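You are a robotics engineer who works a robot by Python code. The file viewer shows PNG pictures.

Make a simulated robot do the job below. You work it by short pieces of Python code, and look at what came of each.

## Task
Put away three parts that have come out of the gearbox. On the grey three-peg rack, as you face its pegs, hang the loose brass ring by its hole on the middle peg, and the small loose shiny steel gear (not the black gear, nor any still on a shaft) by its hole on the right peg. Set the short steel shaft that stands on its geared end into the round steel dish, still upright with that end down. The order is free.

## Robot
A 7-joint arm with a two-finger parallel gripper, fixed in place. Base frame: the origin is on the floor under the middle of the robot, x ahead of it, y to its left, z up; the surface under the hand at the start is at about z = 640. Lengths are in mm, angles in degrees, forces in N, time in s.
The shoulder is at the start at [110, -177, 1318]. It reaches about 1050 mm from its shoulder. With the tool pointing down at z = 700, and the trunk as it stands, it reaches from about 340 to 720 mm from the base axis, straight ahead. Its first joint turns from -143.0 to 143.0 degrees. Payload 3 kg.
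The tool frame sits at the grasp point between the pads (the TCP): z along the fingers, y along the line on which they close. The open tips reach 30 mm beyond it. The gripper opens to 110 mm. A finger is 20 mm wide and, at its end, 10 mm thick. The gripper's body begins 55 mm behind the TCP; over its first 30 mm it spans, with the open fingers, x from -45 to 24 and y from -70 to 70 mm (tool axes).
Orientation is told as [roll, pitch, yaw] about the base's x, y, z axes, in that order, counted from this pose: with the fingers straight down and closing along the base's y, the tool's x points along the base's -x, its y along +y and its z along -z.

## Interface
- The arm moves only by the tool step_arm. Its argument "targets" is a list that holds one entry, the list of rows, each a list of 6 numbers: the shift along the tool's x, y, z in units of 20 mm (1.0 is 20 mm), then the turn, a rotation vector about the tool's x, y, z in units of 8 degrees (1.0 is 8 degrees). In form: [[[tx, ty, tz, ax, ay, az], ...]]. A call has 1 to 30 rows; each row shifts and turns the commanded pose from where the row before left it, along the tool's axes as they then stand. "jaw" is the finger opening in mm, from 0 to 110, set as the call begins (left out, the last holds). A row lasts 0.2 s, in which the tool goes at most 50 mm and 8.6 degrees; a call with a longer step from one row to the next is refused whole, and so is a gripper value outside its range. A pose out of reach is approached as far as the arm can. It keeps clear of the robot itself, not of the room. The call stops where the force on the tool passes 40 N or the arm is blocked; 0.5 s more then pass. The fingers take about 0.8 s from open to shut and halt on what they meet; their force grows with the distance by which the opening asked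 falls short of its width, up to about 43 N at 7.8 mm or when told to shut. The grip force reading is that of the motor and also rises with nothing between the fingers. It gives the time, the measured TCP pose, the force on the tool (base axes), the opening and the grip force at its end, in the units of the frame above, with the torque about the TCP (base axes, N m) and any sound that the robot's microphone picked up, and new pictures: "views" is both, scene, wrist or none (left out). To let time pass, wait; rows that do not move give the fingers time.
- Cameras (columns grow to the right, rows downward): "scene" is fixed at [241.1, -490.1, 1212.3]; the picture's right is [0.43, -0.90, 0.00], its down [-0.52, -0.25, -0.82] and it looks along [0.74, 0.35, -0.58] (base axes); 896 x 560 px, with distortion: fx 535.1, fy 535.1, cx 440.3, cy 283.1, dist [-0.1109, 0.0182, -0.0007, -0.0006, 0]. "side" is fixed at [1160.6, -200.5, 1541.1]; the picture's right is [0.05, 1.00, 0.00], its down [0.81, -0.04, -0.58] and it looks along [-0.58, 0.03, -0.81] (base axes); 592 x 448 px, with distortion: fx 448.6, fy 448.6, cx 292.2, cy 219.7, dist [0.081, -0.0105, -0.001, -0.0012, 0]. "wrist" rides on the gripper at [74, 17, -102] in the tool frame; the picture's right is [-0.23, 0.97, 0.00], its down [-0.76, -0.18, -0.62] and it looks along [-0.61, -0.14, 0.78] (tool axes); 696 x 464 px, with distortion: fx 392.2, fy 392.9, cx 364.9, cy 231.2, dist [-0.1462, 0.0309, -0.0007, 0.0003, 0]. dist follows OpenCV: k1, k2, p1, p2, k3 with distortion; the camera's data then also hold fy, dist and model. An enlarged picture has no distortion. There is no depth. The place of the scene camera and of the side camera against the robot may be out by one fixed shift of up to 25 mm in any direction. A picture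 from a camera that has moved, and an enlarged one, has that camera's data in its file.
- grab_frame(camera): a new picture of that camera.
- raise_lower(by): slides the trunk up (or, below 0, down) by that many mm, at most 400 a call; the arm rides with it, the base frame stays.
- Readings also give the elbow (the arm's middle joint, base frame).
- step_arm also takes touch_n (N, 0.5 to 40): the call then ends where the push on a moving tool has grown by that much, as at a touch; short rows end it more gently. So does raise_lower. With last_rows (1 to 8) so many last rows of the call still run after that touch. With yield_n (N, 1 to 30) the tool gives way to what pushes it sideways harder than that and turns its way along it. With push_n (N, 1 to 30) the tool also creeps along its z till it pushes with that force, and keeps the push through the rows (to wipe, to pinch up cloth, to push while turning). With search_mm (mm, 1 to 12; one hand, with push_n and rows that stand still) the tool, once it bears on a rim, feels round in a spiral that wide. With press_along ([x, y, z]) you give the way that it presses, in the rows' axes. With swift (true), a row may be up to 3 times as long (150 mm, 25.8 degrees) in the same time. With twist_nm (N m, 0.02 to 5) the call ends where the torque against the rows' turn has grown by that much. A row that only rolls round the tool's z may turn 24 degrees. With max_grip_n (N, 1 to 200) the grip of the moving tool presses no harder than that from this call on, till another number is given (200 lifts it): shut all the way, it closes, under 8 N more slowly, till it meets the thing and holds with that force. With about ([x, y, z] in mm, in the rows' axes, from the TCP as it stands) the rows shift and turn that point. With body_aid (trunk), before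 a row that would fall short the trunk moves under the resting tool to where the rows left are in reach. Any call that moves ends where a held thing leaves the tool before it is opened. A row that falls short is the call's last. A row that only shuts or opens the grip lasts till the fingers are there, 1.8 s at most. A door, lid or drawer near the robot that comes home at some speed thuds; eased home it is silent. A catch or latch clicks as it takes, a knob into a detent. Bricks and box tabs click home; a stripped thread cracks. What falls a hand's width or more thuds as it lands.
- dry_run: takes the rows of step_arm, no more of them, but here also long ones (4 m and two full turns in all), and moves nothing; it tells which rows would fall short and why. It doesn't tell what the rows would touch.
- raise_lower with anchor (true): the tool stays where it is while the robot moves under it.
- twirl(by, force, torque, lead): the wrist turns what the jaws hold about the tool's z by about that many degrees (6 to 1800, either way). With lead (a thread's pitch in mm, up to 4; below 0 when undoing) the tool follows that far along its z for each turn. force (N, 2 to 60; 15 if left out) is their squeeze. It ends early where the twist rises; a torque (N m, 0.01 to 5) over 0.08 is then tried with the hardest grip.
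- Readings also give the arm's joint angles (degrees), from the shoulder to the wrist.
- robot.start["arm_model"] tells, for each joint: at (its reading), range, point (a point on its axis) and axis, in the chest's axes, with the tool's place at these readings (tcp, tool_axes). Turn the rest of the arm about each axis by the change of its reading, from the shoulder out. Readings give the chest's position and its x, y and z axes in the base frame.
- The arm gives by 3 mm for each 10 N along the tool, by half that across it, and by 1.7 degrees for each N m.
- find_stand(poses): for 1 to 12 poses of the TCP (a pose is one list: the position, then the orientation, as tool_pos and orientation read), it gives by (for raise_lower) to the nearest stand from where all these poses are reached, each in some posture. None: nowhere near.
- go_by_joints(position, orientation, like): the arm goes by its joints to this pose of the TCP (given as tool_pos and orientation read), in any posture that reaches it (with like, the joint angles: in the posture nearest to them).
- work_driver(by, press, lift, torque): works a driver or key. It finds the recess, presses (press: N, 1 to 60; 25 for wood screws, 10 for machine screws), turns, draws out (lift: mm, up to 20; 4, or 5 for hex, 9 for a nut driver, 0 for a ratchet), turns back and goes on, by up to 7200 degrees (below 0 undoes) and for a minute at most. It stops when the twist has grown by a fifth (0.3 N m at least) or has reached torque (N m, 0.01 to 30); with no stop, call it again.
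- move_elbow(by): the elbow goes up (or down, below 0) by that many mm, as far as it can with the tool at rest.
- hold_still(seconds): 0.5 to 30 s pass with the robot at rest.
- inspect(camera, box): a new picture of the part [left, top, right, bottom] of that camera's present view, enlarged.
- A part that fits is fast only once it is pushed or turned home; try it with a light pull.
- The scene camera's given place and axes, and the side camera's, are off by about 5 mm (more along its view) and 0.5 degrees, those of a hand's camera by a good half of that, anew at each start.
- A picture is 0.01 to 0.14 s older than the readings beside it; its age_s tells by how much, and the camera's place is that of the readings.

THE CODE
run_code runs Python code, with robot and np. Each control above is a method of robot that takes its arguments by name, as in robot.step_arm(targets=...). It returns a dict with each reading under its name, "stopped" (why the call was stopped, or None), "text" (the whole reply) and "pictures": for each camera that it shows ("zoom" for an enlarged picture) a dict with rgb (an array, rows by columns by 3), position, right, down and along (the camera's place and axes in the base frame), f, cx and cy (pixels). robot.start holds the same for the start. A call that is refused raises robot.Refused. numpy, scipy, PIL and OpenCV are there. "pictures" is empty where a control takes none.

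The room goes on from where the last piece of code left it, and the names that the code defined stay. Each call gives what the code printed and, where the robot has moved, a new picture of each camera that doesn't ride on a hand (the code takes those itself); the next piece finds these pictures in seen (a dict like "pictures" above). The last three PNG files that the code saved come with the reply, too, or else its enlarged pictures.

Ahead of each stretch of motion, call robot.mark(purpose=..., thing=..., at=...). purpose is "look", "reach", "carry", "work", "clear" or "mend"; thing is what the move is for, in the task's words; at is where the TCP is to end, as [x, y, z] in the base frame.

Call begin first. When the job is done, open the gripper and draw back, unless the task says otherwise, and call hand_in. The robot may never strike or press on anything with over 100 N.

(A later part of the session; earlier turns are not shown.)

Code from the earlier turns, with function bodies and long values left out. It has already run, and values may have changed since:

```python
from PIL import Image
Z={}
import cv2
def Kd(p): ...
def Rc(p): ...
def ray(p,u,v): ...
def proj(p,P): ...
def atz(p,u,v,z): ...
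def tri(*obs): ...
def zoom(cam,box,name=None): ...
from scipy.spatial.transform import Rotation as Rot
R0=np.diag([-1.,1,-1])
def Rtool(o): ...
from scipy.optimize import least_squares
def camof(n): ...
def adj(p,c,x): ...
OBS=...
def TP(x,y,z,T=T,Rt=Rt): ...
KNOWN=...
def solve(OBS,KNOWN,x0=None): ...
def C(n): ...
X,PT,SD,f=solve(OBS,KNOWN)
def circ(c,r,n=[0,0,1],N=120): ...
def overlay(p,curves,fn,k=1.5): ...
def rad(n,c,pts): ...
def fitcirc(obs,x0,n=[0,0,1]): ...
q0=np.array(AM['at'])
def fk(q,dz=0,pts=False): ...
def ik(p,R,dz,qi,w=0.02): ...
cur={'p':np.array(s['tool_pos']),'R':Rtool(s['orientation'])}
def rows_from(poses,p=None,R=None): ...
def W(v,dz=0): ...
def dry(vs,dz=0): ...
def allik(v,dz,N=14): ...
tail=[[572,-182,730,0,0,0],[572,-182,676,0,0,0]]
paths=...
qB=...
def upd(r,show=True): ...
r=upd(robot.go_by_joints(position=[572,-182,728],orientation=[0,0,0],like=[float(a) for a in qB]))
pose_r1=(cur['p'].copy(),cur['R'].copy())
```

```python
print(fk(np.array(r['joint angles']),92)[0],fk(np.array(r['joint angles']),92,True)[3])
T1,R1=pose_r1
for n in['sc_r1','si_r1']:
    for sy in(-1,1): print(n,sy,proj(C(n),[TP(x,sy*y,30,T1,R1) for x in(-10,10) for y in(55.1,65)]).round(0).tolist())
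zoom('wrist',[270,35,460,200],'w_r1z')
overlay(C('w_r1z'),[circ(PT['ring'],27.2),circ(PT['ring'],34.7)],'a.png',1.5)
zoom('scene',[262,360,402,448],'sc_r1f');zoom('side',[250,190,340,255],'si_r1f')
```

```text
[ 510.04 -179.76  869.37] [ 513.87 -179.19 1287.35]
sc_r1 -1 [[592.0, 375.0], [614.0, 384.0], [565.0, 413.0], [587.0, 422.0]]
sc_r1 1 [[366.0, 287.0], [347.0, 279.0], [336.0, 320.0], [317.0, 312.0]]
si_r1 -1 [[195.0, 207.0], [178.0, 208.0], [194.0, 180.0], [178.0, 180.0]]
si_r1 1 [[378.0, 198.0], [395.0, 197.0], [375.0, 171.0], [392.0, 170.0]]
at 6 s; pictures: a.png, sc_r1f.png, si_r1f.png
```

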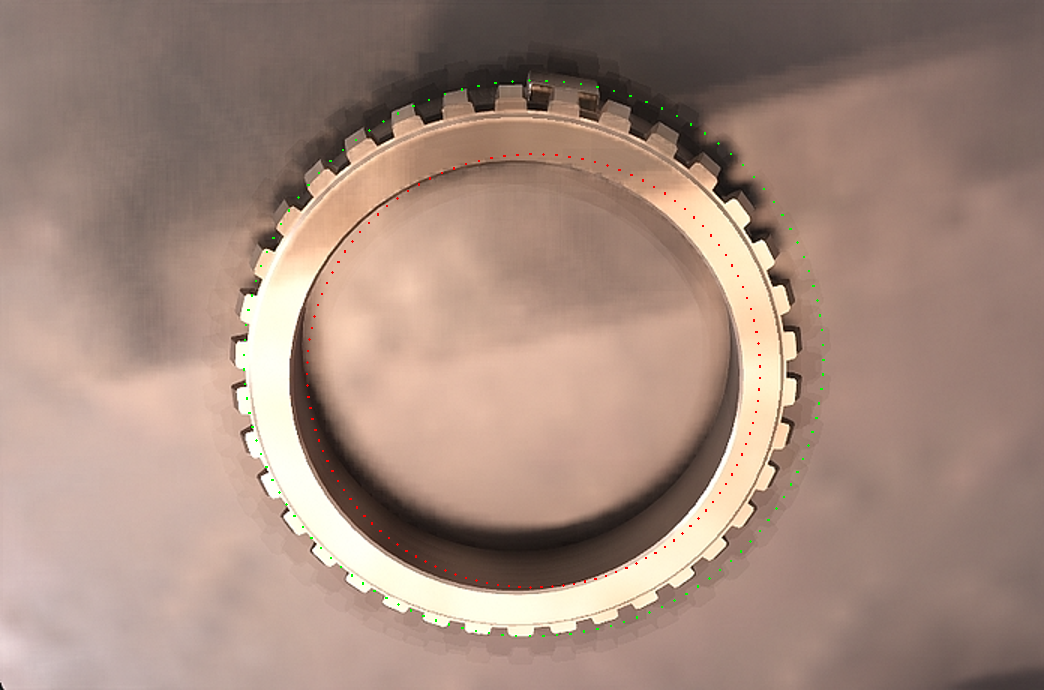

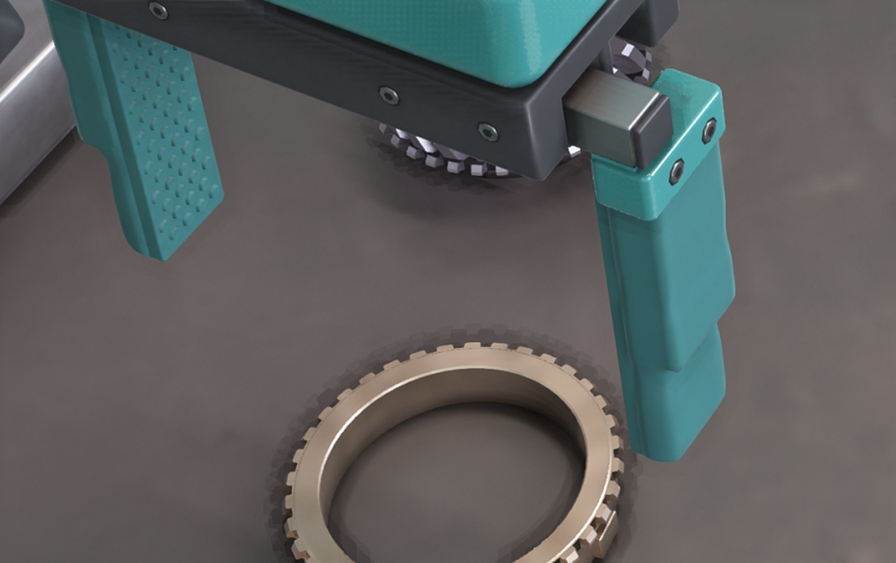

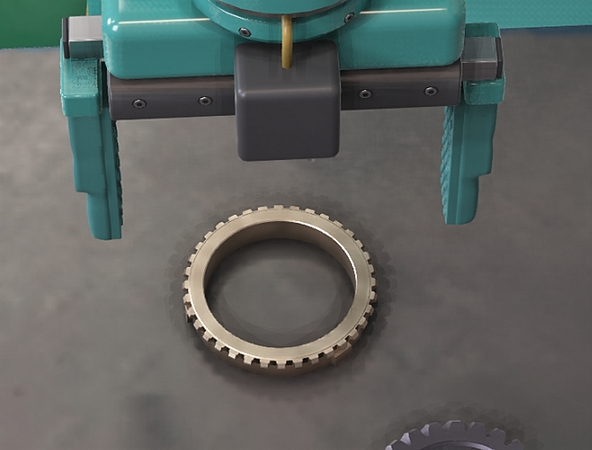

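```python
pts=np.array([(290,380),(743,380),(520,161),(520,592),(360,222),(680,222),(355,530),(680,528)])
def edgefit(p,c,r,n=[0,0,1],win=6,sign=0,k=90):
    g=cv2.GaussianBlur(p['rgb'].astype(np.float32).mean(2),(0,0),.8)
    uv=proj(p,circ(c,r,n,k+1))[:-1];cc=proj(p,c)[0];out=[]
    from scipy.ndimage import map_coordinates
    for q in uv:
        d=(q-cc)/np.linalg.norm(q-cc);t=np.arange(-win,win,.25);S=q+np.outer(t,d)
        v=map_coordinates(g,[S[:,1],S[:,0]],order=1);dv=np.gradient(v);dv=np.abs(dv) if sign==0 else dv*sign
        out.append(S[np.argmax(dv)])
    return np.array(out)
def centre_at(p,pts,z):
    Q=np.array([atz(p,u,v,z) for u,v in pts])[:,:2]
    f=least_squares(lambda x:np.linalg.norm(Q-x[:2],axis=1)-x[2],[*Q.mean(0),20],loss='cauchy',f_scale=.15);return np.r_[f.x[:2],z],f.x[2]
c0=PT['ring']+[0,-2.2,0]
for n,c in[('w_r1z',c0),('sc_parts',PT['ring']),('si_parts',PT['ring']),('w_parts',PT['ring'])]:
    e=edgefit(C(n),c,27.2,win=5);cc,rr=centre_at(C(n),e,PT['ring'][2]);print(n,cc,rr,proj(C(n),cc))
    uv=proj(C(n),cc)[0];OBS['ring']=[o for o in OBS['ring'] if o[0]!=n]+[(n,*uv)]
KNOWN+=[(TP(-10,55.1,30,T1,R1),'sc_r1f',224,198),(TP(10,55.1,30,T1,R1),'sc_r1f',164,262),(TP(-10,-55.1,30,T1,R1),'si_r1f',121,239),(TP(-10,55.1,30,T1,R1),'si_r1f',444,224)]
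X,PT,SD,f=solve(OBS,KNOWN)
print(X[:3],X[3:21].reshape(3,6),X[21],f.cost)
for n in ['ring','gear','shaft','pegR','pegM','rcFL']: print(n,PT[n].round(1),SD[n].round(1),[(proj(C(a),PT[n])[0]-[u,v]).round(1).tolist() for a,u,v in OBS[n]])
for P_,a,u,v in KNOWN: print(a,(proj(C(a),P_)[0]-[u,v]).round(1))
print(Rot.from_matrix(fk(np.array(r['joint angles']))[1]@R0.T).as_euler('xyz',degrees=True))
print(dry([[572,-184,676,0,0,0]]))
for dz in(0,-100,-150,-200):
  print(dz,dry([[572,-184,676,0,0,0],[574,-183,700,0,0,0],[640,-130,740,0,-15,0],[750,30,790,0,-55,0],[800,110,800,0,-75,0],[800,110,800-dz,0,-75,0],[830,140,800-dz,0,-84,0],[880,140,795-dz,0,-84,0],[900,140,790-dz,0,-84,0],[920,140,775-dz,0,-84,0]]))
```

```text
w_r1z [ 571.75 -184.18  653.25] 27.10659044193282 [[342.88 262.66]]
sc_parts [ 572.62 -181.05  653.25] 27.153016817507314 [[421.72 388.32]]
si_parts [ 571.52 -181.91  653.25] 27.16575941717746 [[225.26 119.58]]
w_parts [ 572.67 -182.3   653.25] 27.393404696957923 [[186.59 159.  ]]
[ -1.35 -12.1  -10.89] [[-0.57  0.33 -4.58  0.39  0.39 -0.5 ]
 [-0.22  1.95 -0.18  0.13 -0.05 -0.32]
 [-2.09 -0.98 -1.74  0.19 -0.1  -0.02]] 640.5065906653426 17.524928485519645
ring [ 571.6 -183.9  651.5] [0.5 0.4 0.8] [[0.5, -1.3], [1.0, -1.3], [-0.7, 0.4], [-0.4, 0.6]]
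gear [ 673.6 -128.7  667.3] [0.6 0.6 0.8] [[0.1, -0.4], [-0.4, -0.2], [0.4, -0.4]]
shaft [ 686.1 -564.   844.5] [1.3 0.9 1.4] [[-0.6, 0.1], [-0.8, -0.0]]
pegR [885.5  27.3 798.4] [0.9 0.9 1.2] [[-0.4, -0.1], [-0.4, 0.3]]
pegM [886.  139.7 798.6] [0.9 1.  1.2] [[-0.5, -0.2], [-0.5, 0.4]]
rcFL [926.2 307.7 644.7] [1.8 1.3 1.8] [[0.0, -0.1], [-0.0, -0.1]]
sc_hand [ 3.8 -3.5]
sc_hand [-1.2 -1.3]
si_hand [-0.5 -0.3]
si_hand [-1.6 -0.5]
si_hand [4.8 1.2]
w_fing [-1.5 -0.6]
w_fing [-1.7  3.9]
w_fing [-2.5 -1.2]
w_fing [0.1 2.1]
sc_r1f [-0.6  2. ]
sc_r1f [-2.6  4.6]
si_r1f [3.4 0.6]
si_r1f [0.6 0.1]
[-0.08  0.5   0.25]
every row is in reach
0 would fall short: row 8, 9, 10 (row 8: the arm can't take that pose from this posture; short by 34.0 mm and 0.0 degrees; the last pose is in reach with the trunk moved by -200.0 mm; with body_aid the robot looks for a place from which the rows are in reach)
-100 would fall short: row 10 (row 10: the arm can't take that pose from this posture; short by 23.0 mm and 0.0 degrees; the last pose is in reach with the trunk moved by -100.0 mm; with body_aid the robot looks for a place from which the rows are in reach)
-150 every row is in reach
-200 every row is in reach
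at 6 s; pictures: scene, side
```

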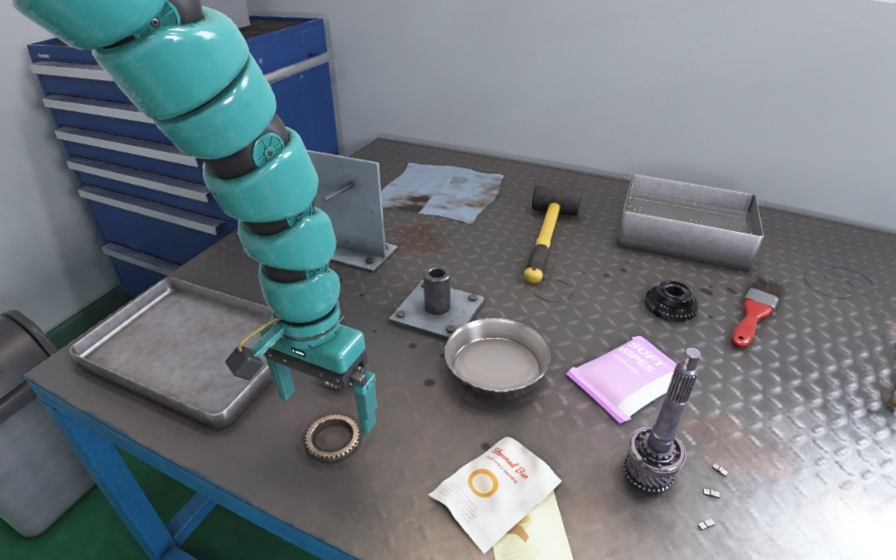

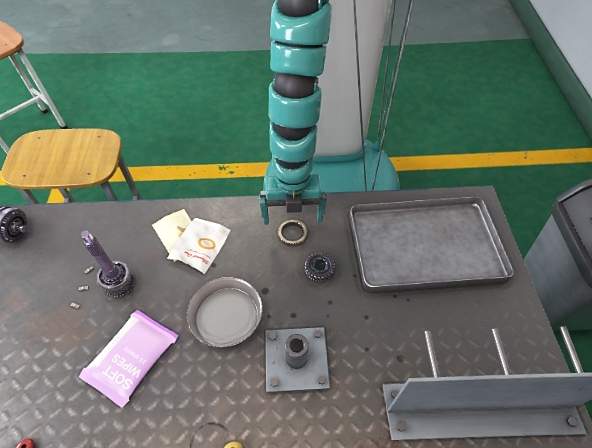

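```python
from scipy.interpolate import PchipInterpolator, CubicSpline
def plan(vs,step=35,ang=7,N=None,ease=(1,1)):
    ps=[cur['p']]+[np.array(v[:3],float) for v in vs]
    Rs=[cur['R']]+[Rtool(v[3:]) for v in vs]
    rv=np.array([Rot.from_matrix(R@Rs[0].T).as_rotvec() for R in Rs]);ps=np.array(ps)
    L=np.r_[0,np.cumsum([max(np.linalg.norm(ps[i+1]-ps[i])/step,np.degrees(Rot.from_matrix(Rs[i+1]@Rs[i].T).magnitude())/ang,1e-3) for i in range(len(vs))])]
    sp=PchipInterpolator(L,np.c_[ps,rv])
    if N is None: N=int(np.ceil(L[-1]+ease[0]+ease[1]))
    w=np.ones(N)
    for i in range(min(N,int(2*ease[0]))): w[i]=min(w[i],(i+.7)/(2*ease[0]+.4))
    for i in range(min(N,int(2*ease[1]))): w[N-1-i]=min(w[N-1-i],(i+.7)/(2*ease[1]+.4))
    t=np.cumsum(w)/w.sum()*L[-1]
    return [(y[:3],Rot.from_rotvec(y[3:]).as_matrix()@Rs[0]) for y in sp(t)]
def go(vs,step=35,ang=7,N=None,ease=(1,1),hold=0,check=True,show=True,**kw):
    rows=rows_from(plan(vs,step,ang,N,ease))+[[0.]*6]*hold
    if check:
        t=robot.dry_run(targets=[rows])['text']
        if 'every row' not in t: print('NOT RUN:',t);raise SystemExit
    return upd(robot.step_arm(targets=[rows],**kw),show)
def grip(j,n=1,**kw): return upd(robot.step_arm(targets=[[[0.]*6]*n],jaw=j,**kw))
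robot.mark(purpose='reach',thing='brass ring',at=[571.6,-183.9,673])
r=go([[571.6,-183.9,673,0,0,0]],step=16,jaw=86)
if r['stopped'] is None and abs(cur['p'][2]-673)<2 and np.abs(cur['p'][:2]-[571.6,-183.9]).max()<2.5:
    grip(0)
zoom('scene',[262,370,402,478],'sc_t');zoom('wrist',[200,40,560,300],'w_t')
```

```text
time: 7.4
tool_pos: [573.7, -184.3, 674.7]
orientation: [0.0, -0.2, 0.2]
wrist_force: [0.5, -0.6, -0.5]
torque: [0.04, 0.01, -0.02]
opening: 86.1
grip_force: 0.1
joint angles: [-43.8, 32.4, 36.8, -16.9, -16.6, -8.4, -14.7]
elbow: [492.7, -161.7, 1110.5]
joints allow a turn about the tool's z of: [150.0, -190.0]
trunk travel left (down, up): [-625.0, 265.0]
chest position: [2.3, -0.4, 1274.5]
chest axes: [[1.0, 0.0, -0.0019], [0.0, 1.0, 0.0011], [0.0019, -0.0011, 1.0]]
time: 9.1
tool_pos: [573.7, -184.3, 674.6]
orientation: [-0.5, -0.4, 0.2]
wrist_force: [-0.5, 0.6, -0.2]
mean force: [-0.15, -0.13, -0.08]
torque: [0.02, -0.01, -0.02]
opening: 0.0
grip_force: 30.6
joint angles: [-44.0, 32.3, 36.8, -16.9, -16.6, -8.2, -14.4]
elbow: [489.0, -158.7, 1109.2]
joints allow a turn about the tool's z of: [150.0, -190.0]
trunk travel left (down, up): [-625.0, 265.0]
chest position: [1.4, -1.4, 1275.9]
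chest axes: [[1.0, 0.0, -0.0019], [0.0, 1.0, 0.0011], [0.0019, -0.0011, 1.0]]
at 9 s; pictures: scene, side, sc_t.png, w_t.png
```

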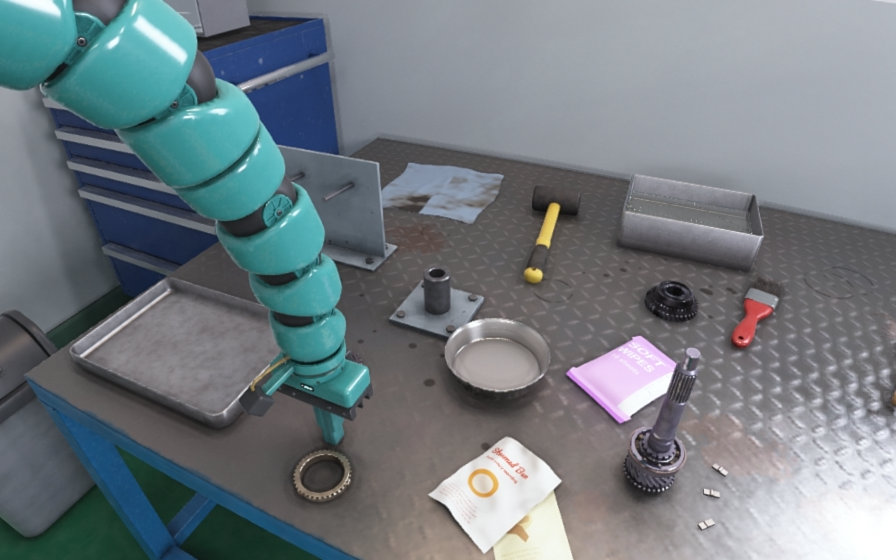

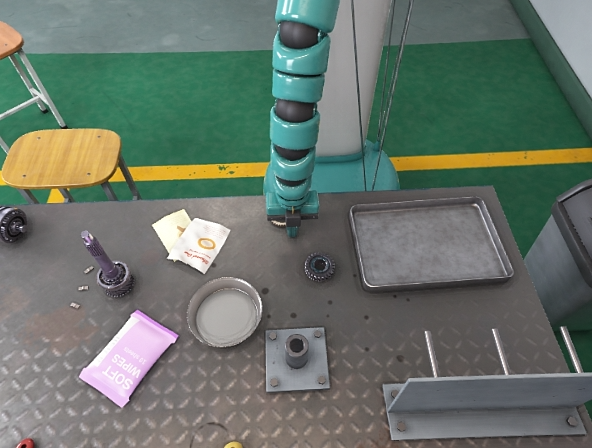

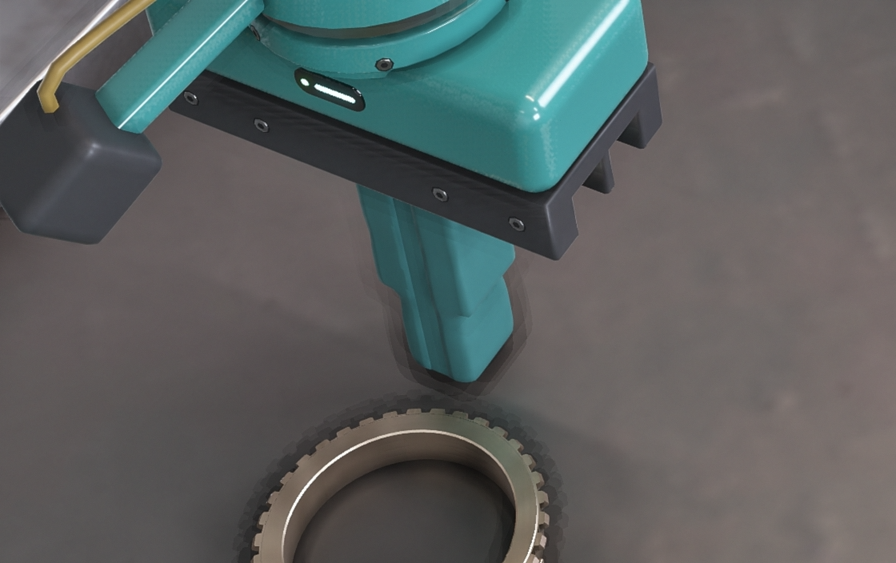

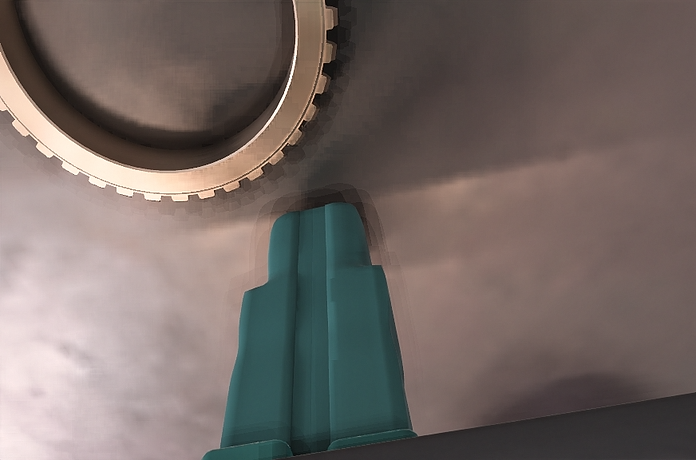

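```python
T2,R2=cur['p'].copy(),cur['R'].copy()
zoom('scene',[280,420,370,510],'sc_r2');Z['w_r2']=robot.grab_frame(camera='wrist')['pictures']['wrist']
zoom('side',[255,195,330,250],'si_r2')
c=atz(C('sc_r2'),440,335,651.5);print(c)
tips=np.array([TP(x,y,30,T2,R2) for x in np.linspace(-10,10,11) for y in(-10,0,10)])
c=atz(adj(seen['scene'],0,X),323,473,651.5);print(c)
e=edgefit(C('sc_r2'),c,27.2,win=12);cc,rr=centre_at(C('sc_r2'),e,651.5);print(cc,rr)
overlay(C('sc_r2'),[circ(cc,27.2),circ(cc,34.7),tips,circ(cc-[0,0,11],27.2)],'a.png',1.4)
overlay(C('w_r2'),[circ(cc,27.2),circ(cc,34.7),tips,circ(PT['ring'],34.7)],'b.png',1.8)
overlay(C('si_r2'),[circ(cc,27.2),circ(cc,34.7),tips,circ(PT['ring'],34.7)],'c.png',1.8)
```

```text
[ 516.24 -208.07  651.5 ]
[ 517.9 -206.7  651.5]
[ 517.56 -205.73  651.5 ] 27.256445436085453
at 9 s; pictures: a.png, b.png, c.png
```

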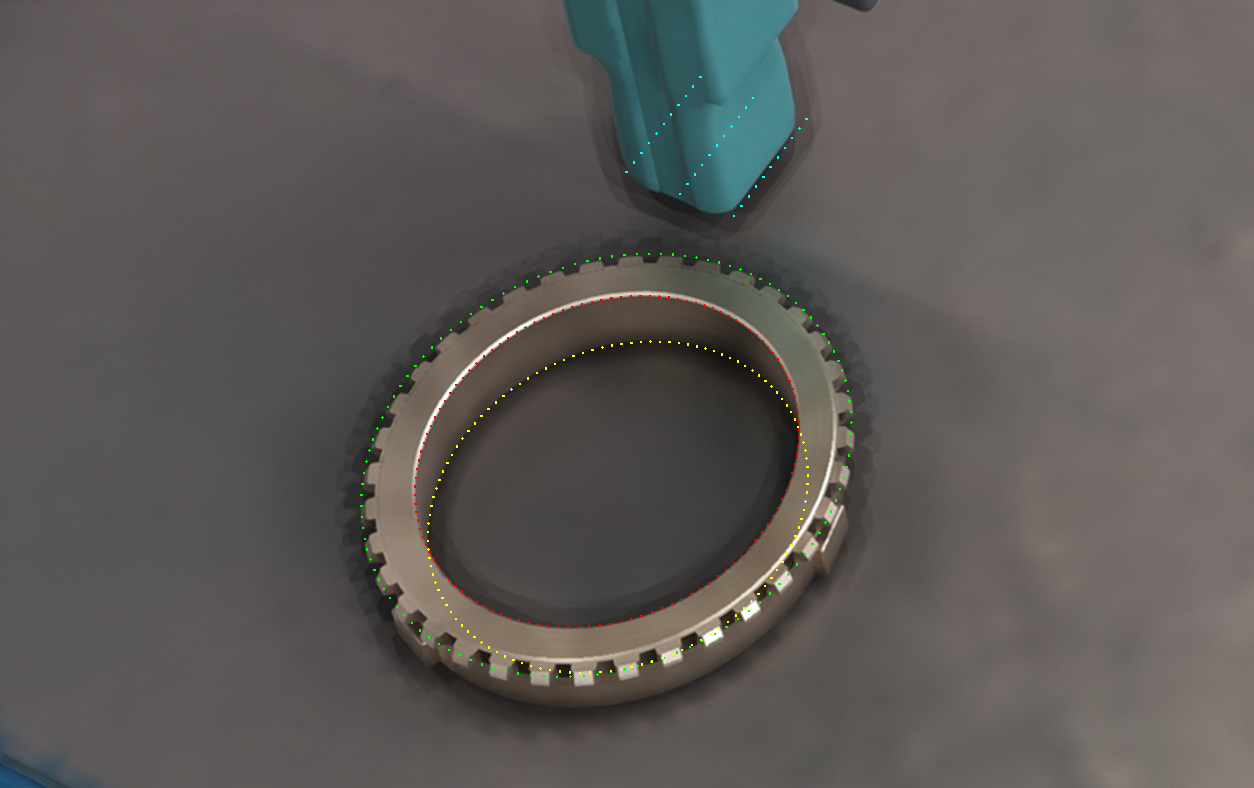

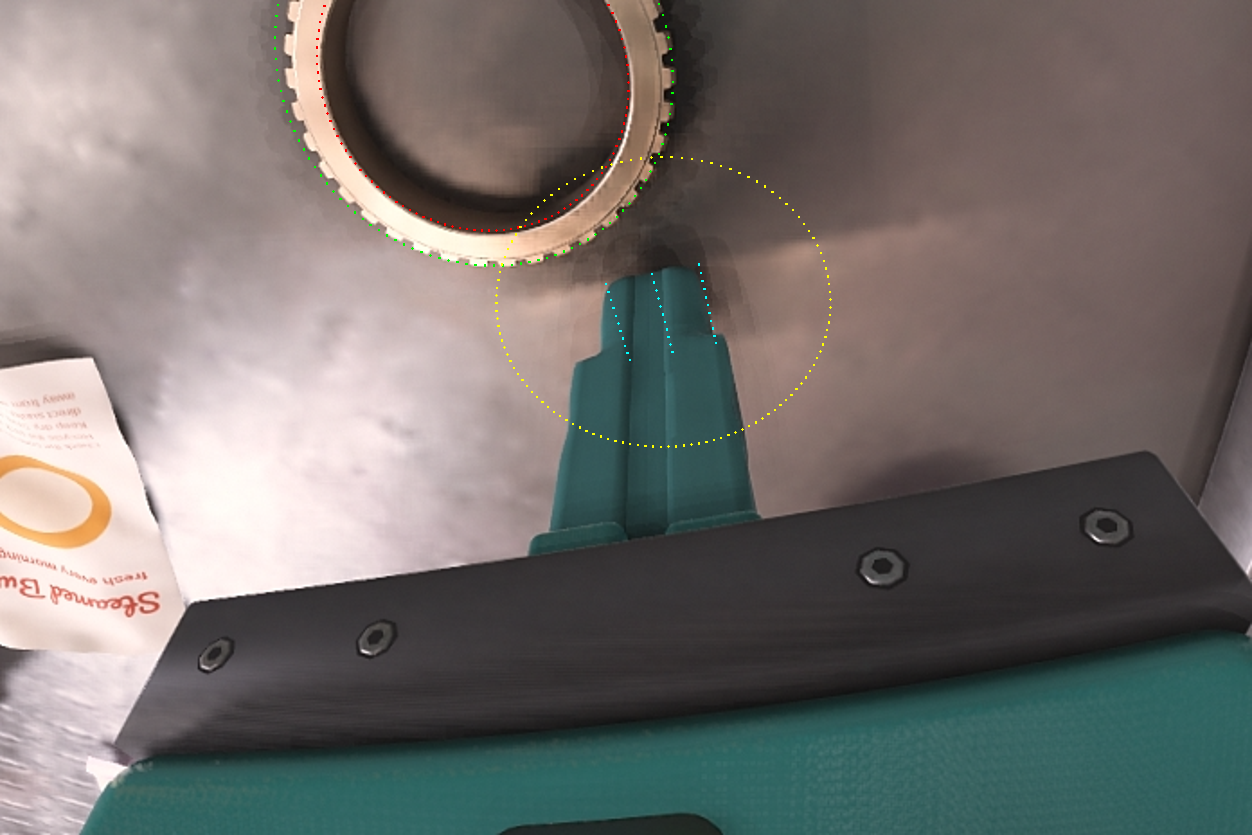

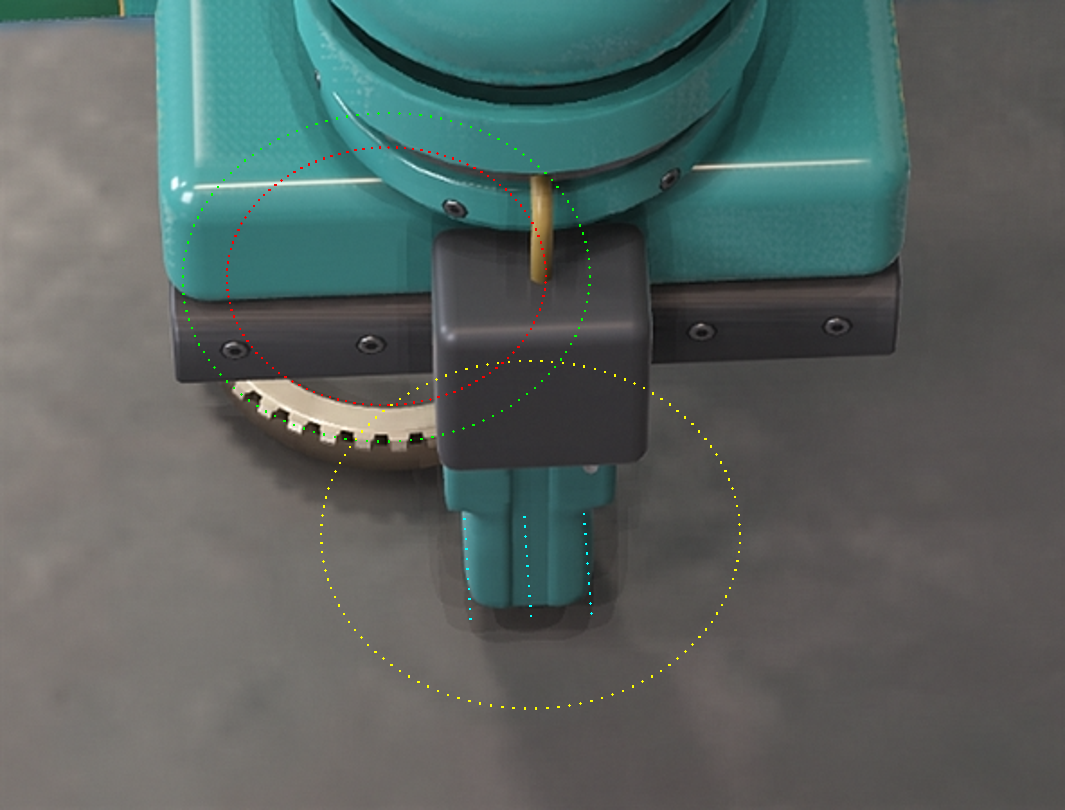

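```python
e=edgefit(C('w_r2'),cc,27.2,win=6,k=120);e=e[(e[:,1]>4)];cw,rw=centre_at(C('w_r2'),e,651.5);print(cw,rw)
for n,u,v in[('sc_r2',833/1.4,540/1.4),('sc_r2',412/1.4,640/1.4)]:
    d=atz(C(n),u,v,646)-cc;print(n,np.degrees(np.arctan2(d[1],d[0])).round(0),np.hypot(*d[:2]).round(1))
print('table edge',atz(adj(seen['scene'],0,X),300,528,640.5),atz(adj(seen['side'],1,X),292,194,640.5),'bag',atz(adj(seen['scene'],0,X),430,494,642))
for y in(-236.5,-174.8):
    vs=[[568,-186,690,0,0,0],[530,(y*4-186)/5,694,0,0,0],[517.6,y,686,0,0,0],[517.6,y,672,0,0,0]]
    print(y,dry(vs),'|',dry(vs+[[520,y,695,0,0,0],[620,-160,740,0,-15,0],[750,10,790,0,-55,0],[800,90,800,0,-75,0],[800,90,1000,0,-75,0],[830,109,1000,0,-84,0],[920,109,975,0,-84,0]]))
    print(robot.find_stand(poses=[[517.6,y,672,0,0,0]])['text'])
```

```text
[ 518.44 -205.55  651.5 ] 27.097750377866458
sc_r2 -82.0 34.8
sc_r2 163.0 34.7
table edge [ 450.73 -219.63  640.5 ] [ 450.43 -178.47  640.5 ] bag [ 553.11 -332.97  642.  ]
-236.5 every row is in reach | every row is in reach
by: 0.0
-174.8 every row is in reach | every row is in reach
by: 0.0
at 9 s; pictures: scene, side
```

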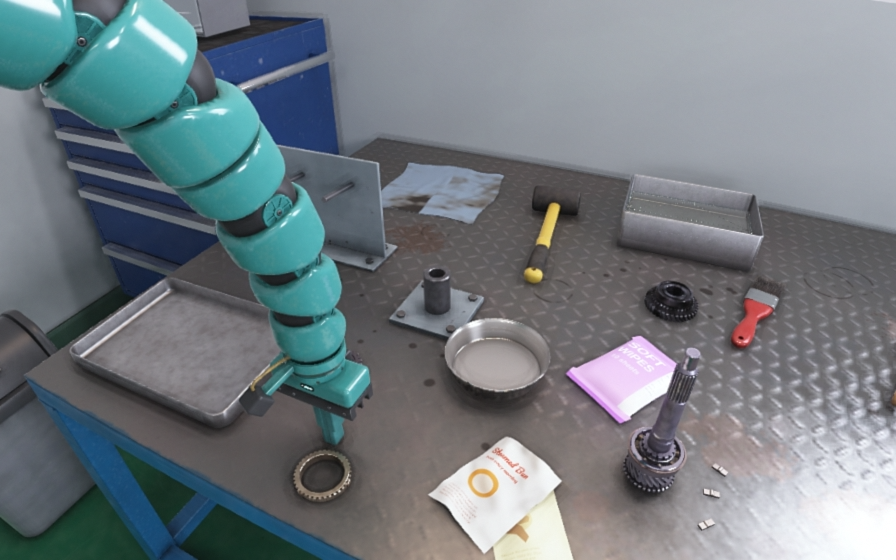

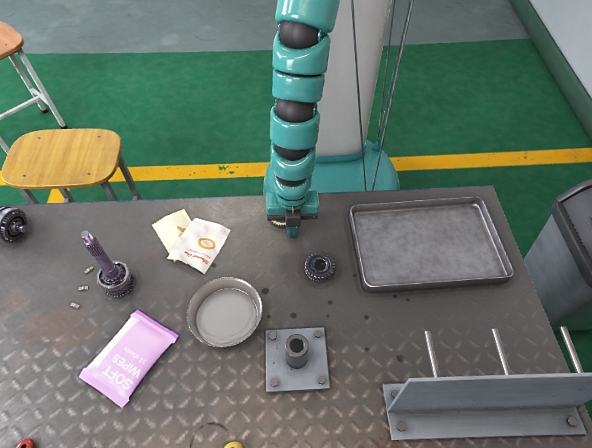

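```python
y=-175.2
vs=[[568,-184,690,0,0,0],[530,-177,694,0,0,0],[518.2,y,686,0,0,0],[518.2,y,672,0,0,0]]
t=dry(vs+[[520,y,695,0,0,0],[620,-120,740,0,-15,0],[750,50,790,0,-55,0],[800,150,800,0,-75,0],[800,150,1000,0,-75,0],[830,171,1000,0,-84,0],[920,171,975,0,-84,0]]);print(t)
if 'every row' in t:
    robot.mark(purpose='mend',thing='brass ring',at=[518.2,y,672])
    r=go([[570,-184,688,0,0,0],[545,-180,697,0,0,0],[521,-175.8,694,0,0,0],[518.2,y,686,0,0,0]],step=13,jaw=28)
    tips=np.array([TP(x,yy,30,cur['p'],cur['R']) for x in np.linspace(-10,10,11) for yy in(-14,14)])
    zoom('scene',[270,400,380,510],'sc_t');zoom('wrist',[200,40,560,300],'w_t')
```

```text
every row is in reach
time: 11.1
tool_pos: [517.0, -175.5, 685.2]
orientation: [0.2, 0.1, -0.5]
wrist_force: [0.7, -0.1, -0.4]
torque: [0.02, 0.0, -0.02]
opening: 28.1
grip_force: 0.1
joint angles: [-52.4, 27.4, 36.3, -16.9, 21.3, -7.1, -39.6]
elbow: [463.0, -132.4, 1121.8]
joints allow a turn about the tool's z of: [140.0, -200.0]
trunk travel left (down, up): [-625.0, 265.0]
chest position: [1.9, -1.2, 1350.2]
chest axes: [[1.0, 0.0, -0.0018], [0.0, 1.0, 0.001], [0.0018, -0.001, 1.0]]
at 11 s; pictures: scene, side, sc_t.png, w_t.png
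```

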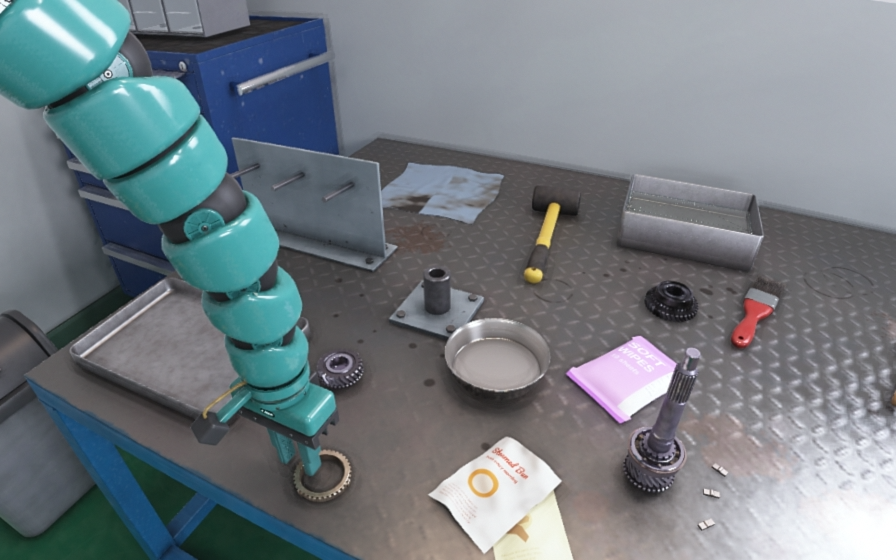

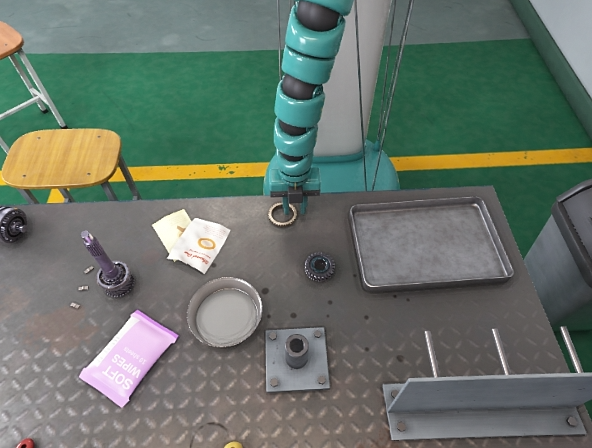

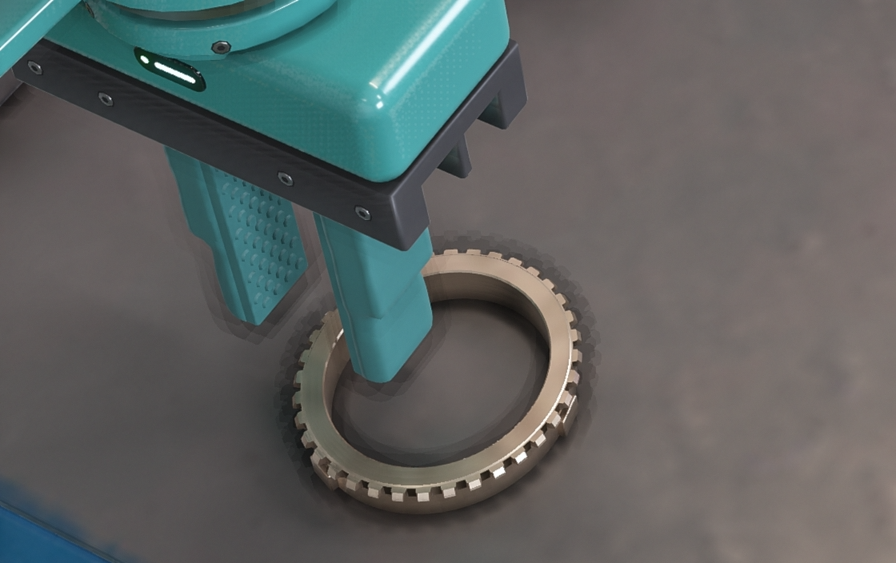

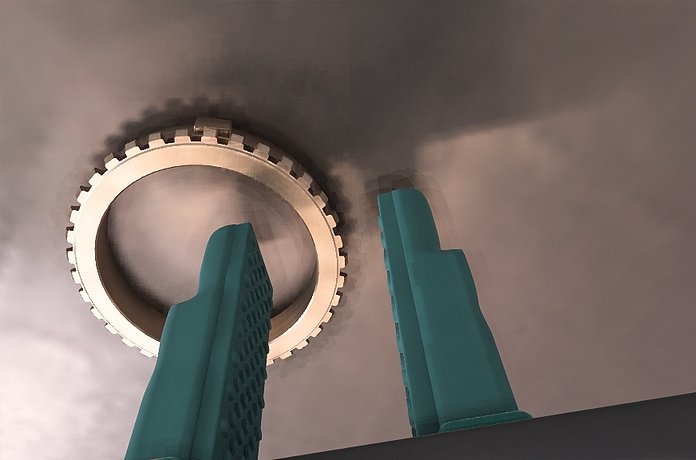

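```python
robot.mark(purpose='reach',thing='brass ring',at=[518.2,-175.2,671.5])
r=go([[518.2,-175.2,671.3,0,0,0]],N=4,touch_n=5)
r=grip(0,max_grip_n=25)
zoom('scene',[270,400,380,510],'sc_t');zoom('wrist',[200,40,560,300],'w_t')
```

```text
time: 12.2
tool_pos: [516.7, -173.6, 673.3]
orientation: [0.3, 0.1, 0.1]
wrist_force: [-0.5, 0.5, -0.3]
torque: [-0.01, 0.02, 0.02]
opening: 28.1
grip_force: 0.1
joint angles: [-52.0, 27.5, 36.1, -16.9, 20.4, -7.1, -39.2]
elbow: [462.4, -132.5, 1112.3]
joints allow a turn about the tool's z of: [140.0, -200.0]
trunk travel left (down, up): [-625.0, 265.0]
chest position: [1.9, -2.2, 1337.4]
chest axes: [[1.0, 0.0, -0.0018], [0.0, 1.0, 0.001], [0.0018, -0.001, 1.0]]
time: 13.7
tool_pos: [519.0, -173.0, 671.5]
orientation: [0.2, 0.1, 0.2]
wrist_force: [0.0, -1.5, -0.7]
mean force: [0.1, -0.1, -0.12]
torque: [-0.01, -0.03, -0.01]
opening: 8.5
grip_force: 30.8
joint angles: [-53.0, 27.2, 36.1, -16.6, 21.5, -7.5, -39.2]
elbow: [461.0, -126.8, 1111.2]
joints allow a turn about the tool's z of: [210.0, -130.0]
trunk travel left (down, up): [-729.0, 161.0]
chest position: [1.8, -2.3, 1337.4]
chest axes: [[1.0, 0.0, -0.0017], [0.0, 1.0, 0.001], [0.0017, -0.001, 1.0]]
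at 14 s; pictures: scene, side, sc_t.png, w_t.png
```

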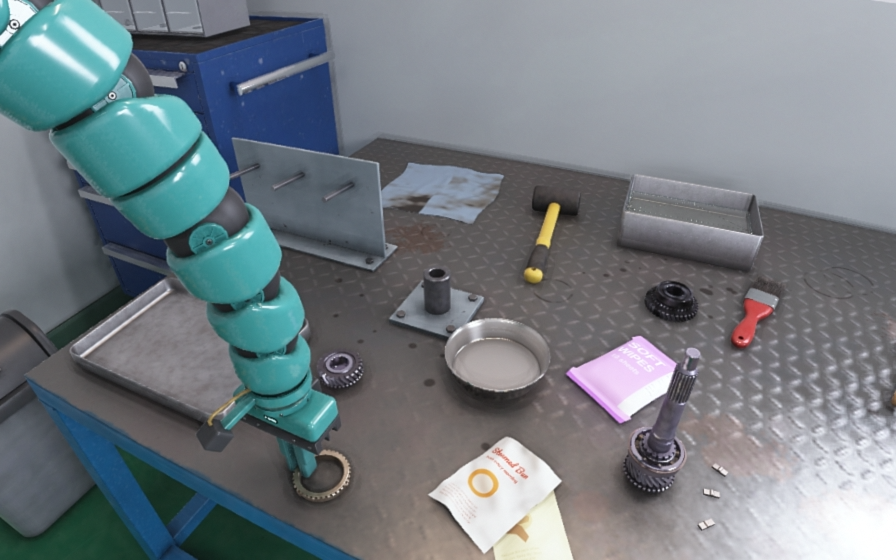

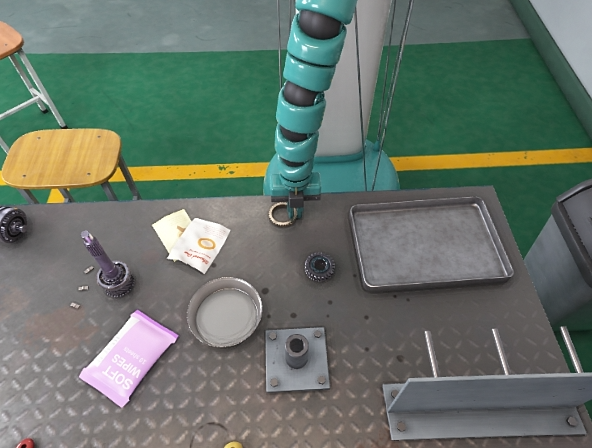

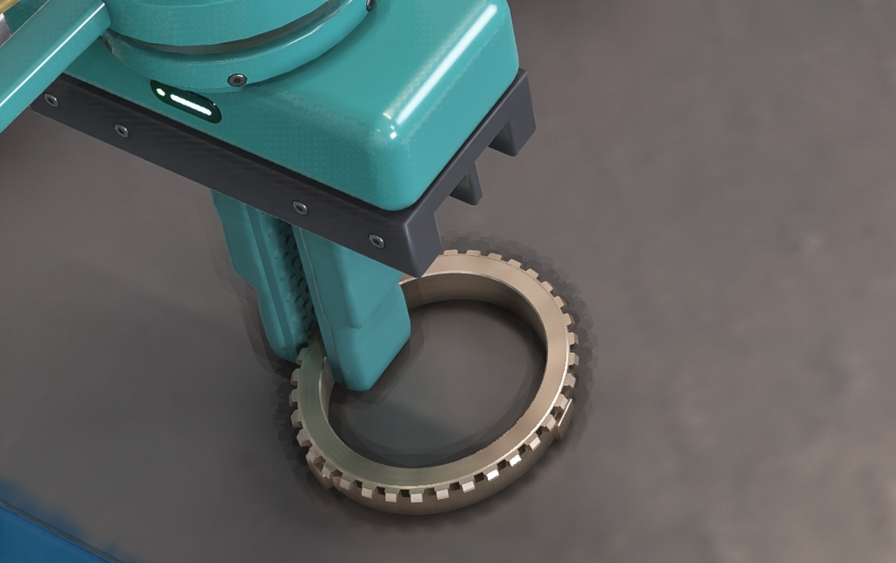

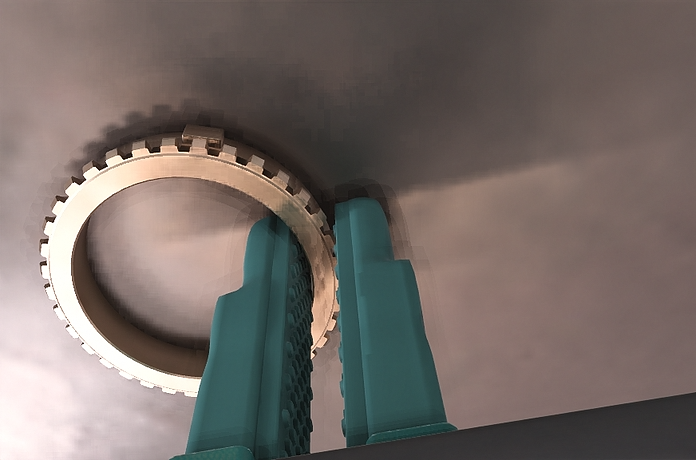

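```python
def wpic(name,box=None):
    p=robot.inspect(camera='wrist',box=box)['pictures']['zoom'] if box else robot.grab_frame(camera='wrist')['pictures']['wrist']
    Z[name]=p;return C(name)
def totool(P): return cur['R'].T@(np.array(P)-cur['p'])
def fromtool(P): return cur['p']+np.array(P)@cur['R'].T
p=C('w_t');c=np.array([518.5,-203.5,651.5]);e=edgefit(p,c,27.2,win=7,k=120);e=e[(e[:,0]<200)|(e[:,1]<205)];cw,rw=centre_at(p,e,651.5);print(cw,rw,totool(cw))
ringT=totool(cw);ref_ring=Z['w_t']['rgb'].copy()
for dz in(-250,-290,-330):
    print(dz,dry([[522,-172,697,0,0,0],[620,-110,750,0,-18,0],[730,40,800,0,-52,0],[790,130,815,0,-72,0],[790,130,815-dz,0,-72,0],[830,171,803-dz,0,-84,0],[880,171,798-dz,0,-84,0],[915,171,790-dz,0,-84,0],[920,171,772-dz,0,-84,0]]))
print(robot.dry_run(targets=[rows_from(plan([[521,-172,697,0,0,0],[610,-115,750,0,-16,0],[725,35,800,0,-50,0],[790,130,815,0,-72,0]],step=30,ang=6,ease=(1.5,1.5)))])['text'])
```

```text
[ 517.94 -204.49  651.5 ] 27.430742213768447 [  1.14 -31.56  19.89]
-250 would fall short: row 1, 2, 3, 4, 5, 6, 7, 8, 9 (row 1: joint 3, 4 at its end (1 is at the shoulder); short by 26.0 mm and 0.0 degrees; the last pose is in reach with the trunk moved by -50.0 mm; with body_aid the robot looks for a place from which the rows are in reach)
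-290 would fall short: row 1, 2, 3, 4, 5, 6, 7, 8, 9 (row 1: joint 3, 4 at its end (1 is at the shoulder); short by 26.0 mm and 0.0 degrees; the last pose is in reach with the trunk moved by -50.0 mm; with body_aid the robot looks for a place from which the rows are in reach)
-330 would fall short: row 1, 2, 3, 4, 5, 6, 7, 8, 9 (row 1: joint 3, 4 at its end (1 is at the shoulder); short by 26.0 mm and 0.0 degrees; another posture of the arm reaches the last pose; with body_aid the robot looks for a place from which the rows are in reach)
would fall short: row 1, 2, 3, 4, 19 (row 1: joint 3, 4 at its end (1 is at the shoulder); short by 7.0 mm and 0.0 degrees; another posture of the arm reaches the last pose; with body_aid the robot looks for a place from which the rows are in reach)
at 14 s; pictures: scene, side
```

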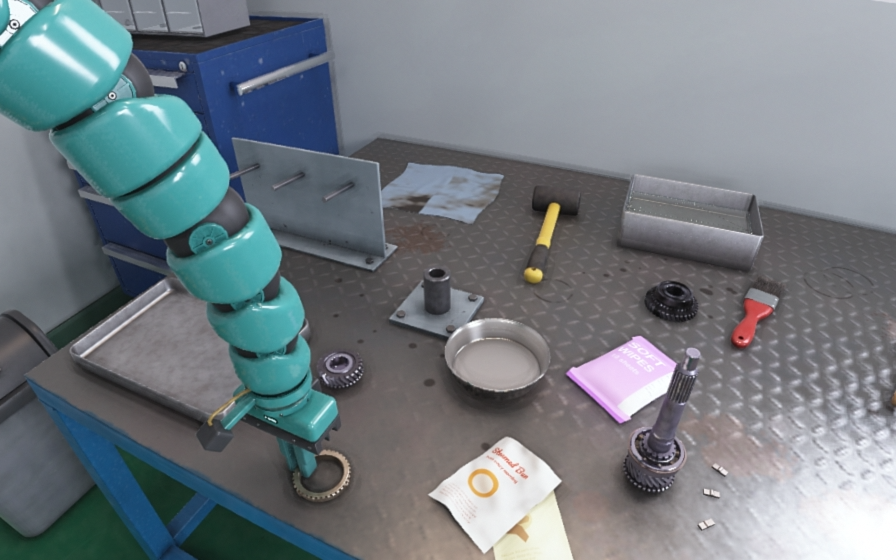

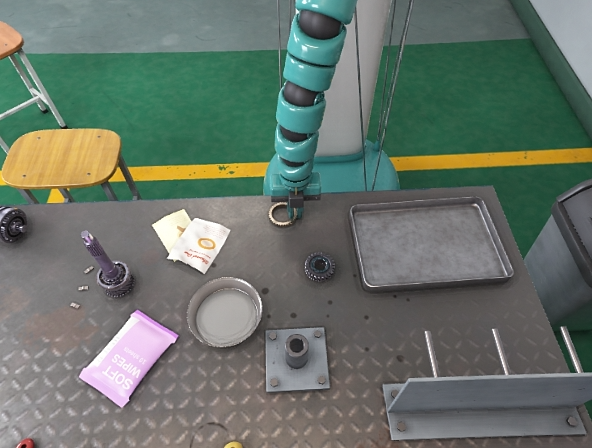

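```python
lift=[[550,-168,692,0,0,0],[620,-130,735,0,-8,0]]
for wp in([720,30,830,0,-45,0],[750,80,860,0,-60,0],[780,120,900,0,-72,0]):
    print(wp,dry(lift+[wp]))
    for dz in(-300,-350,-400):
        w2=list(wp);w2[2]-=dz
        print('   ',dz,dry(lift+[wp,w2,[830,171,803-dz,0,-84,0],[880,171,798-dz,0,-84,0],[905,171,790-dz,0,-84,0],[915,171,772-dz,0,-84,0]]))
for v in([915,171,772,0,-84,0],[905,171,772,0,-84,0],[905,171,772,0,-84,12],[905,171,772,0,-75,12],[915,27,790,0,-84,0]): print(v,robot.find_stand(poses=[v])['text'])
```

```text
[720, 30, 830, 0, -45, 0] would fall short: row 3 (row 3: joint 3, 4 at its end (1 is at the shoulder); short by 174.0 mm and 31.0 degrees; another posture of the arm reaches the last pose; with body_aid the robot looks for a place from which the rows are in reach)
    -300 would fall short: row 3, 4, 5, 6, 7, 8 (row 3: joint 3, 4 at its end (1 is at the shoulder); short by 174.0 mm and 31.0 degrees; another posture of the arm reaches the last pose; with body_aid the robot looks for a place from which the rows are in reach)
    -350 would fall short: row 3, 4, 5, 6, 7, 8 (row 3: joint 3, 4 at its end (1 is at the shoulder); short by 174.0 mm and 31.0 degrees; another posture of the arm reaches the last pose; with body_aid the robot looks for a place from which the rows are in reach)
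    -400 would fall short: row 3, 4, 5, 6, 7, 8 (row 3: joint 3, 4 at its end (1 is at the shoulder); short by 174.0 mm and 31.0 degrees; another posture of the arm reaches the last pose; with body_aid the robot looks for a place from which the rows are in reach)
[750, 80, 860, 0, -60, 0] would fall short: row 3 (row 3: joint 3, 4 at its end (1 is at the shoulder); short by 244.0 mm and 46.0 degrees; another posture of the arm reaches the last pose; with body_aid the robot looks for a place from which the rows are in reach)
    -300 would fall short: row 3, 4, 5, 6, 7, 8 (row 3: joint 3, 4 at its end (1 is at the shoulder); short by 244.0 mm and 46.0 degrees; another posture of the arm reaches the last pose; with body_aid the robot looks for a place from which the rows are in reach)
    -350 would fall short: row 3, 4, 5, 6, 7, 8 (row 3: joint 3, 4 at its end (1 is at the shoulder); short by 244.0 mm and 46.0 degrees; another posture of the arm reaches the last pose; with body_aid the robot looks for a place from which the rows are in reach)
    -400 would fall short: row 3, 4, 5, 6, 7, 8 (row 3: joint 3, 4 at its end (1 is at the shoulder); short by 244.0 mm and 46.0 degrees; another posture of the arm reaches the last pose; with body_aid the robot looks for a place from which the rows are in reach)
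[780, 120, 900, 0, -72, 0] would fall short: row 3 (row 3: joint 3, 4 at its end (1 is at the shoulder); short by 307.0 mm and 58.0 degrees; another posture of the arm reaches the last pose; with body_aid the robot looks for a place from which the rows are in reach)
    -300 would fall short: row 3, 4, 5, 6, 7, 8 (row 3: joint 3, 4 at its end (1 is at the shoulder); short by 307.0 mm and 58.0 degrees; another posture of the arm reaches the last pose; with body_aid the robot looks for a place from which the rows are in reach)
    -350 would fall short: row 3, 4, 5, 6, 7, 8 (row 3: joint 3, 4 at its end (1 is at the shoulder); short by 307.0 mm and 58.0 degrees; another posture of the arm reaches the last pose; with body_aid the robot looks for a place from which the rows are in reach)
    -400 would fall short: row 3, 4, 5, 6, 7, 8 (row 3: joint 3, 4 at its end (1 is at the shoulder); short by 307.0 mm and 58.0 degrees; another posture of the arm reaches the last pose; with body_aid the robot looks for a place from which the rows are in reach)
[915, 171, 772, 0, -84, 0] by: -600.0
[905, 171, 772, 0, -84, 0] by: -600.0
[905, 171, 772, 0, -84, 12] by: -500.0
[905, 171, 772, 0, -75, 12] by: -500.0
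[915, 27, 790, 0, -84, 0] by: -400.0
at 14 s; pictures: scene, side
```

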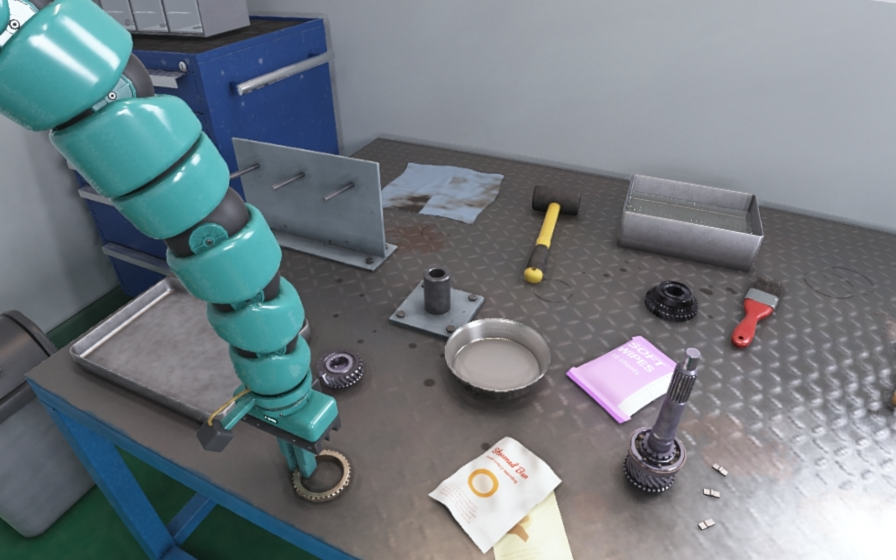

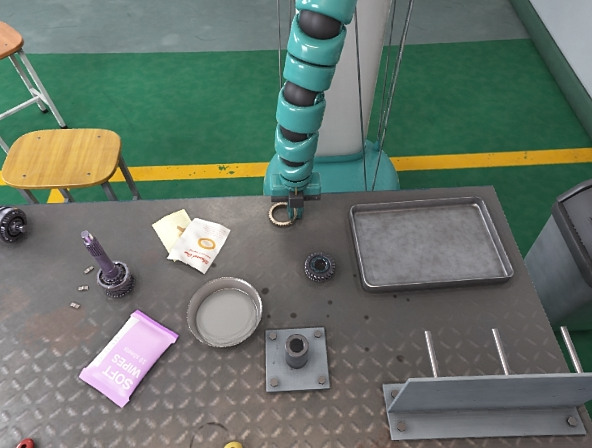

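```python
def dsh(p,R,chest):
    w=p-195*R[:,2];return round(float(np.hypot(np.hypot(w[0]-110,w[1]+177)-98,chest-77-w[2])))
carry=[[548,-168,690,0,0,0],[620,-125,728,0,-2,0],[710,-10,775,0,-14,0],[770,120,812,0,-30,0]]
pl=plan(carry,step=30,ang=6,ease=(1.5,1.5));print([dsh(p,R,1337) for p,R in pl]);print([p.round(0).tolist() for p,R in pl[:6]])
print(robot.dry_run(targets=[rows_from(pl)])['text'])
for dz in(-300,-330,-360,-400):
    w2=list(carry[-1]);w2[2]-=dz
    tl=[w2,[810,155,808-dz,0,-58,0],[835,171,803-dz,0,-84,0],[880,171,795-dz,0,-84,0],[905,171,790-dz,0,-84,0],[915,171,772-dz,0,-84,0]]
    print(dz,[dsh(*W(v),1337) for v in tl],dry(carry+tl))
```

```text
[502, 504, 508, 514, 522, 530, 536, 543, 549, 555, 561, 568, 576, 584, 592, 599, 604, 606]
[[524.0, -173.0, 675.0], [536.0, -171.0, 683.0], [555.0, -166.0, 694.0], [578.0, -155.0, 706.0], [600.0, -140.0, 718.0], [621.0, -124.0, 729.0]]
every row is in reach
-300 [538, 534, 554, 593, 615, 628] every row is in reach
-330 [540, 532, 547, 586, 608, 621] every row is in reach
-360 [544, 531, 542, 581, 603, 615] every row is in reach
-400 [552, 534, 538, 577, 599, 609] every row is in reach
at 14 s; pictures: scene, side
```

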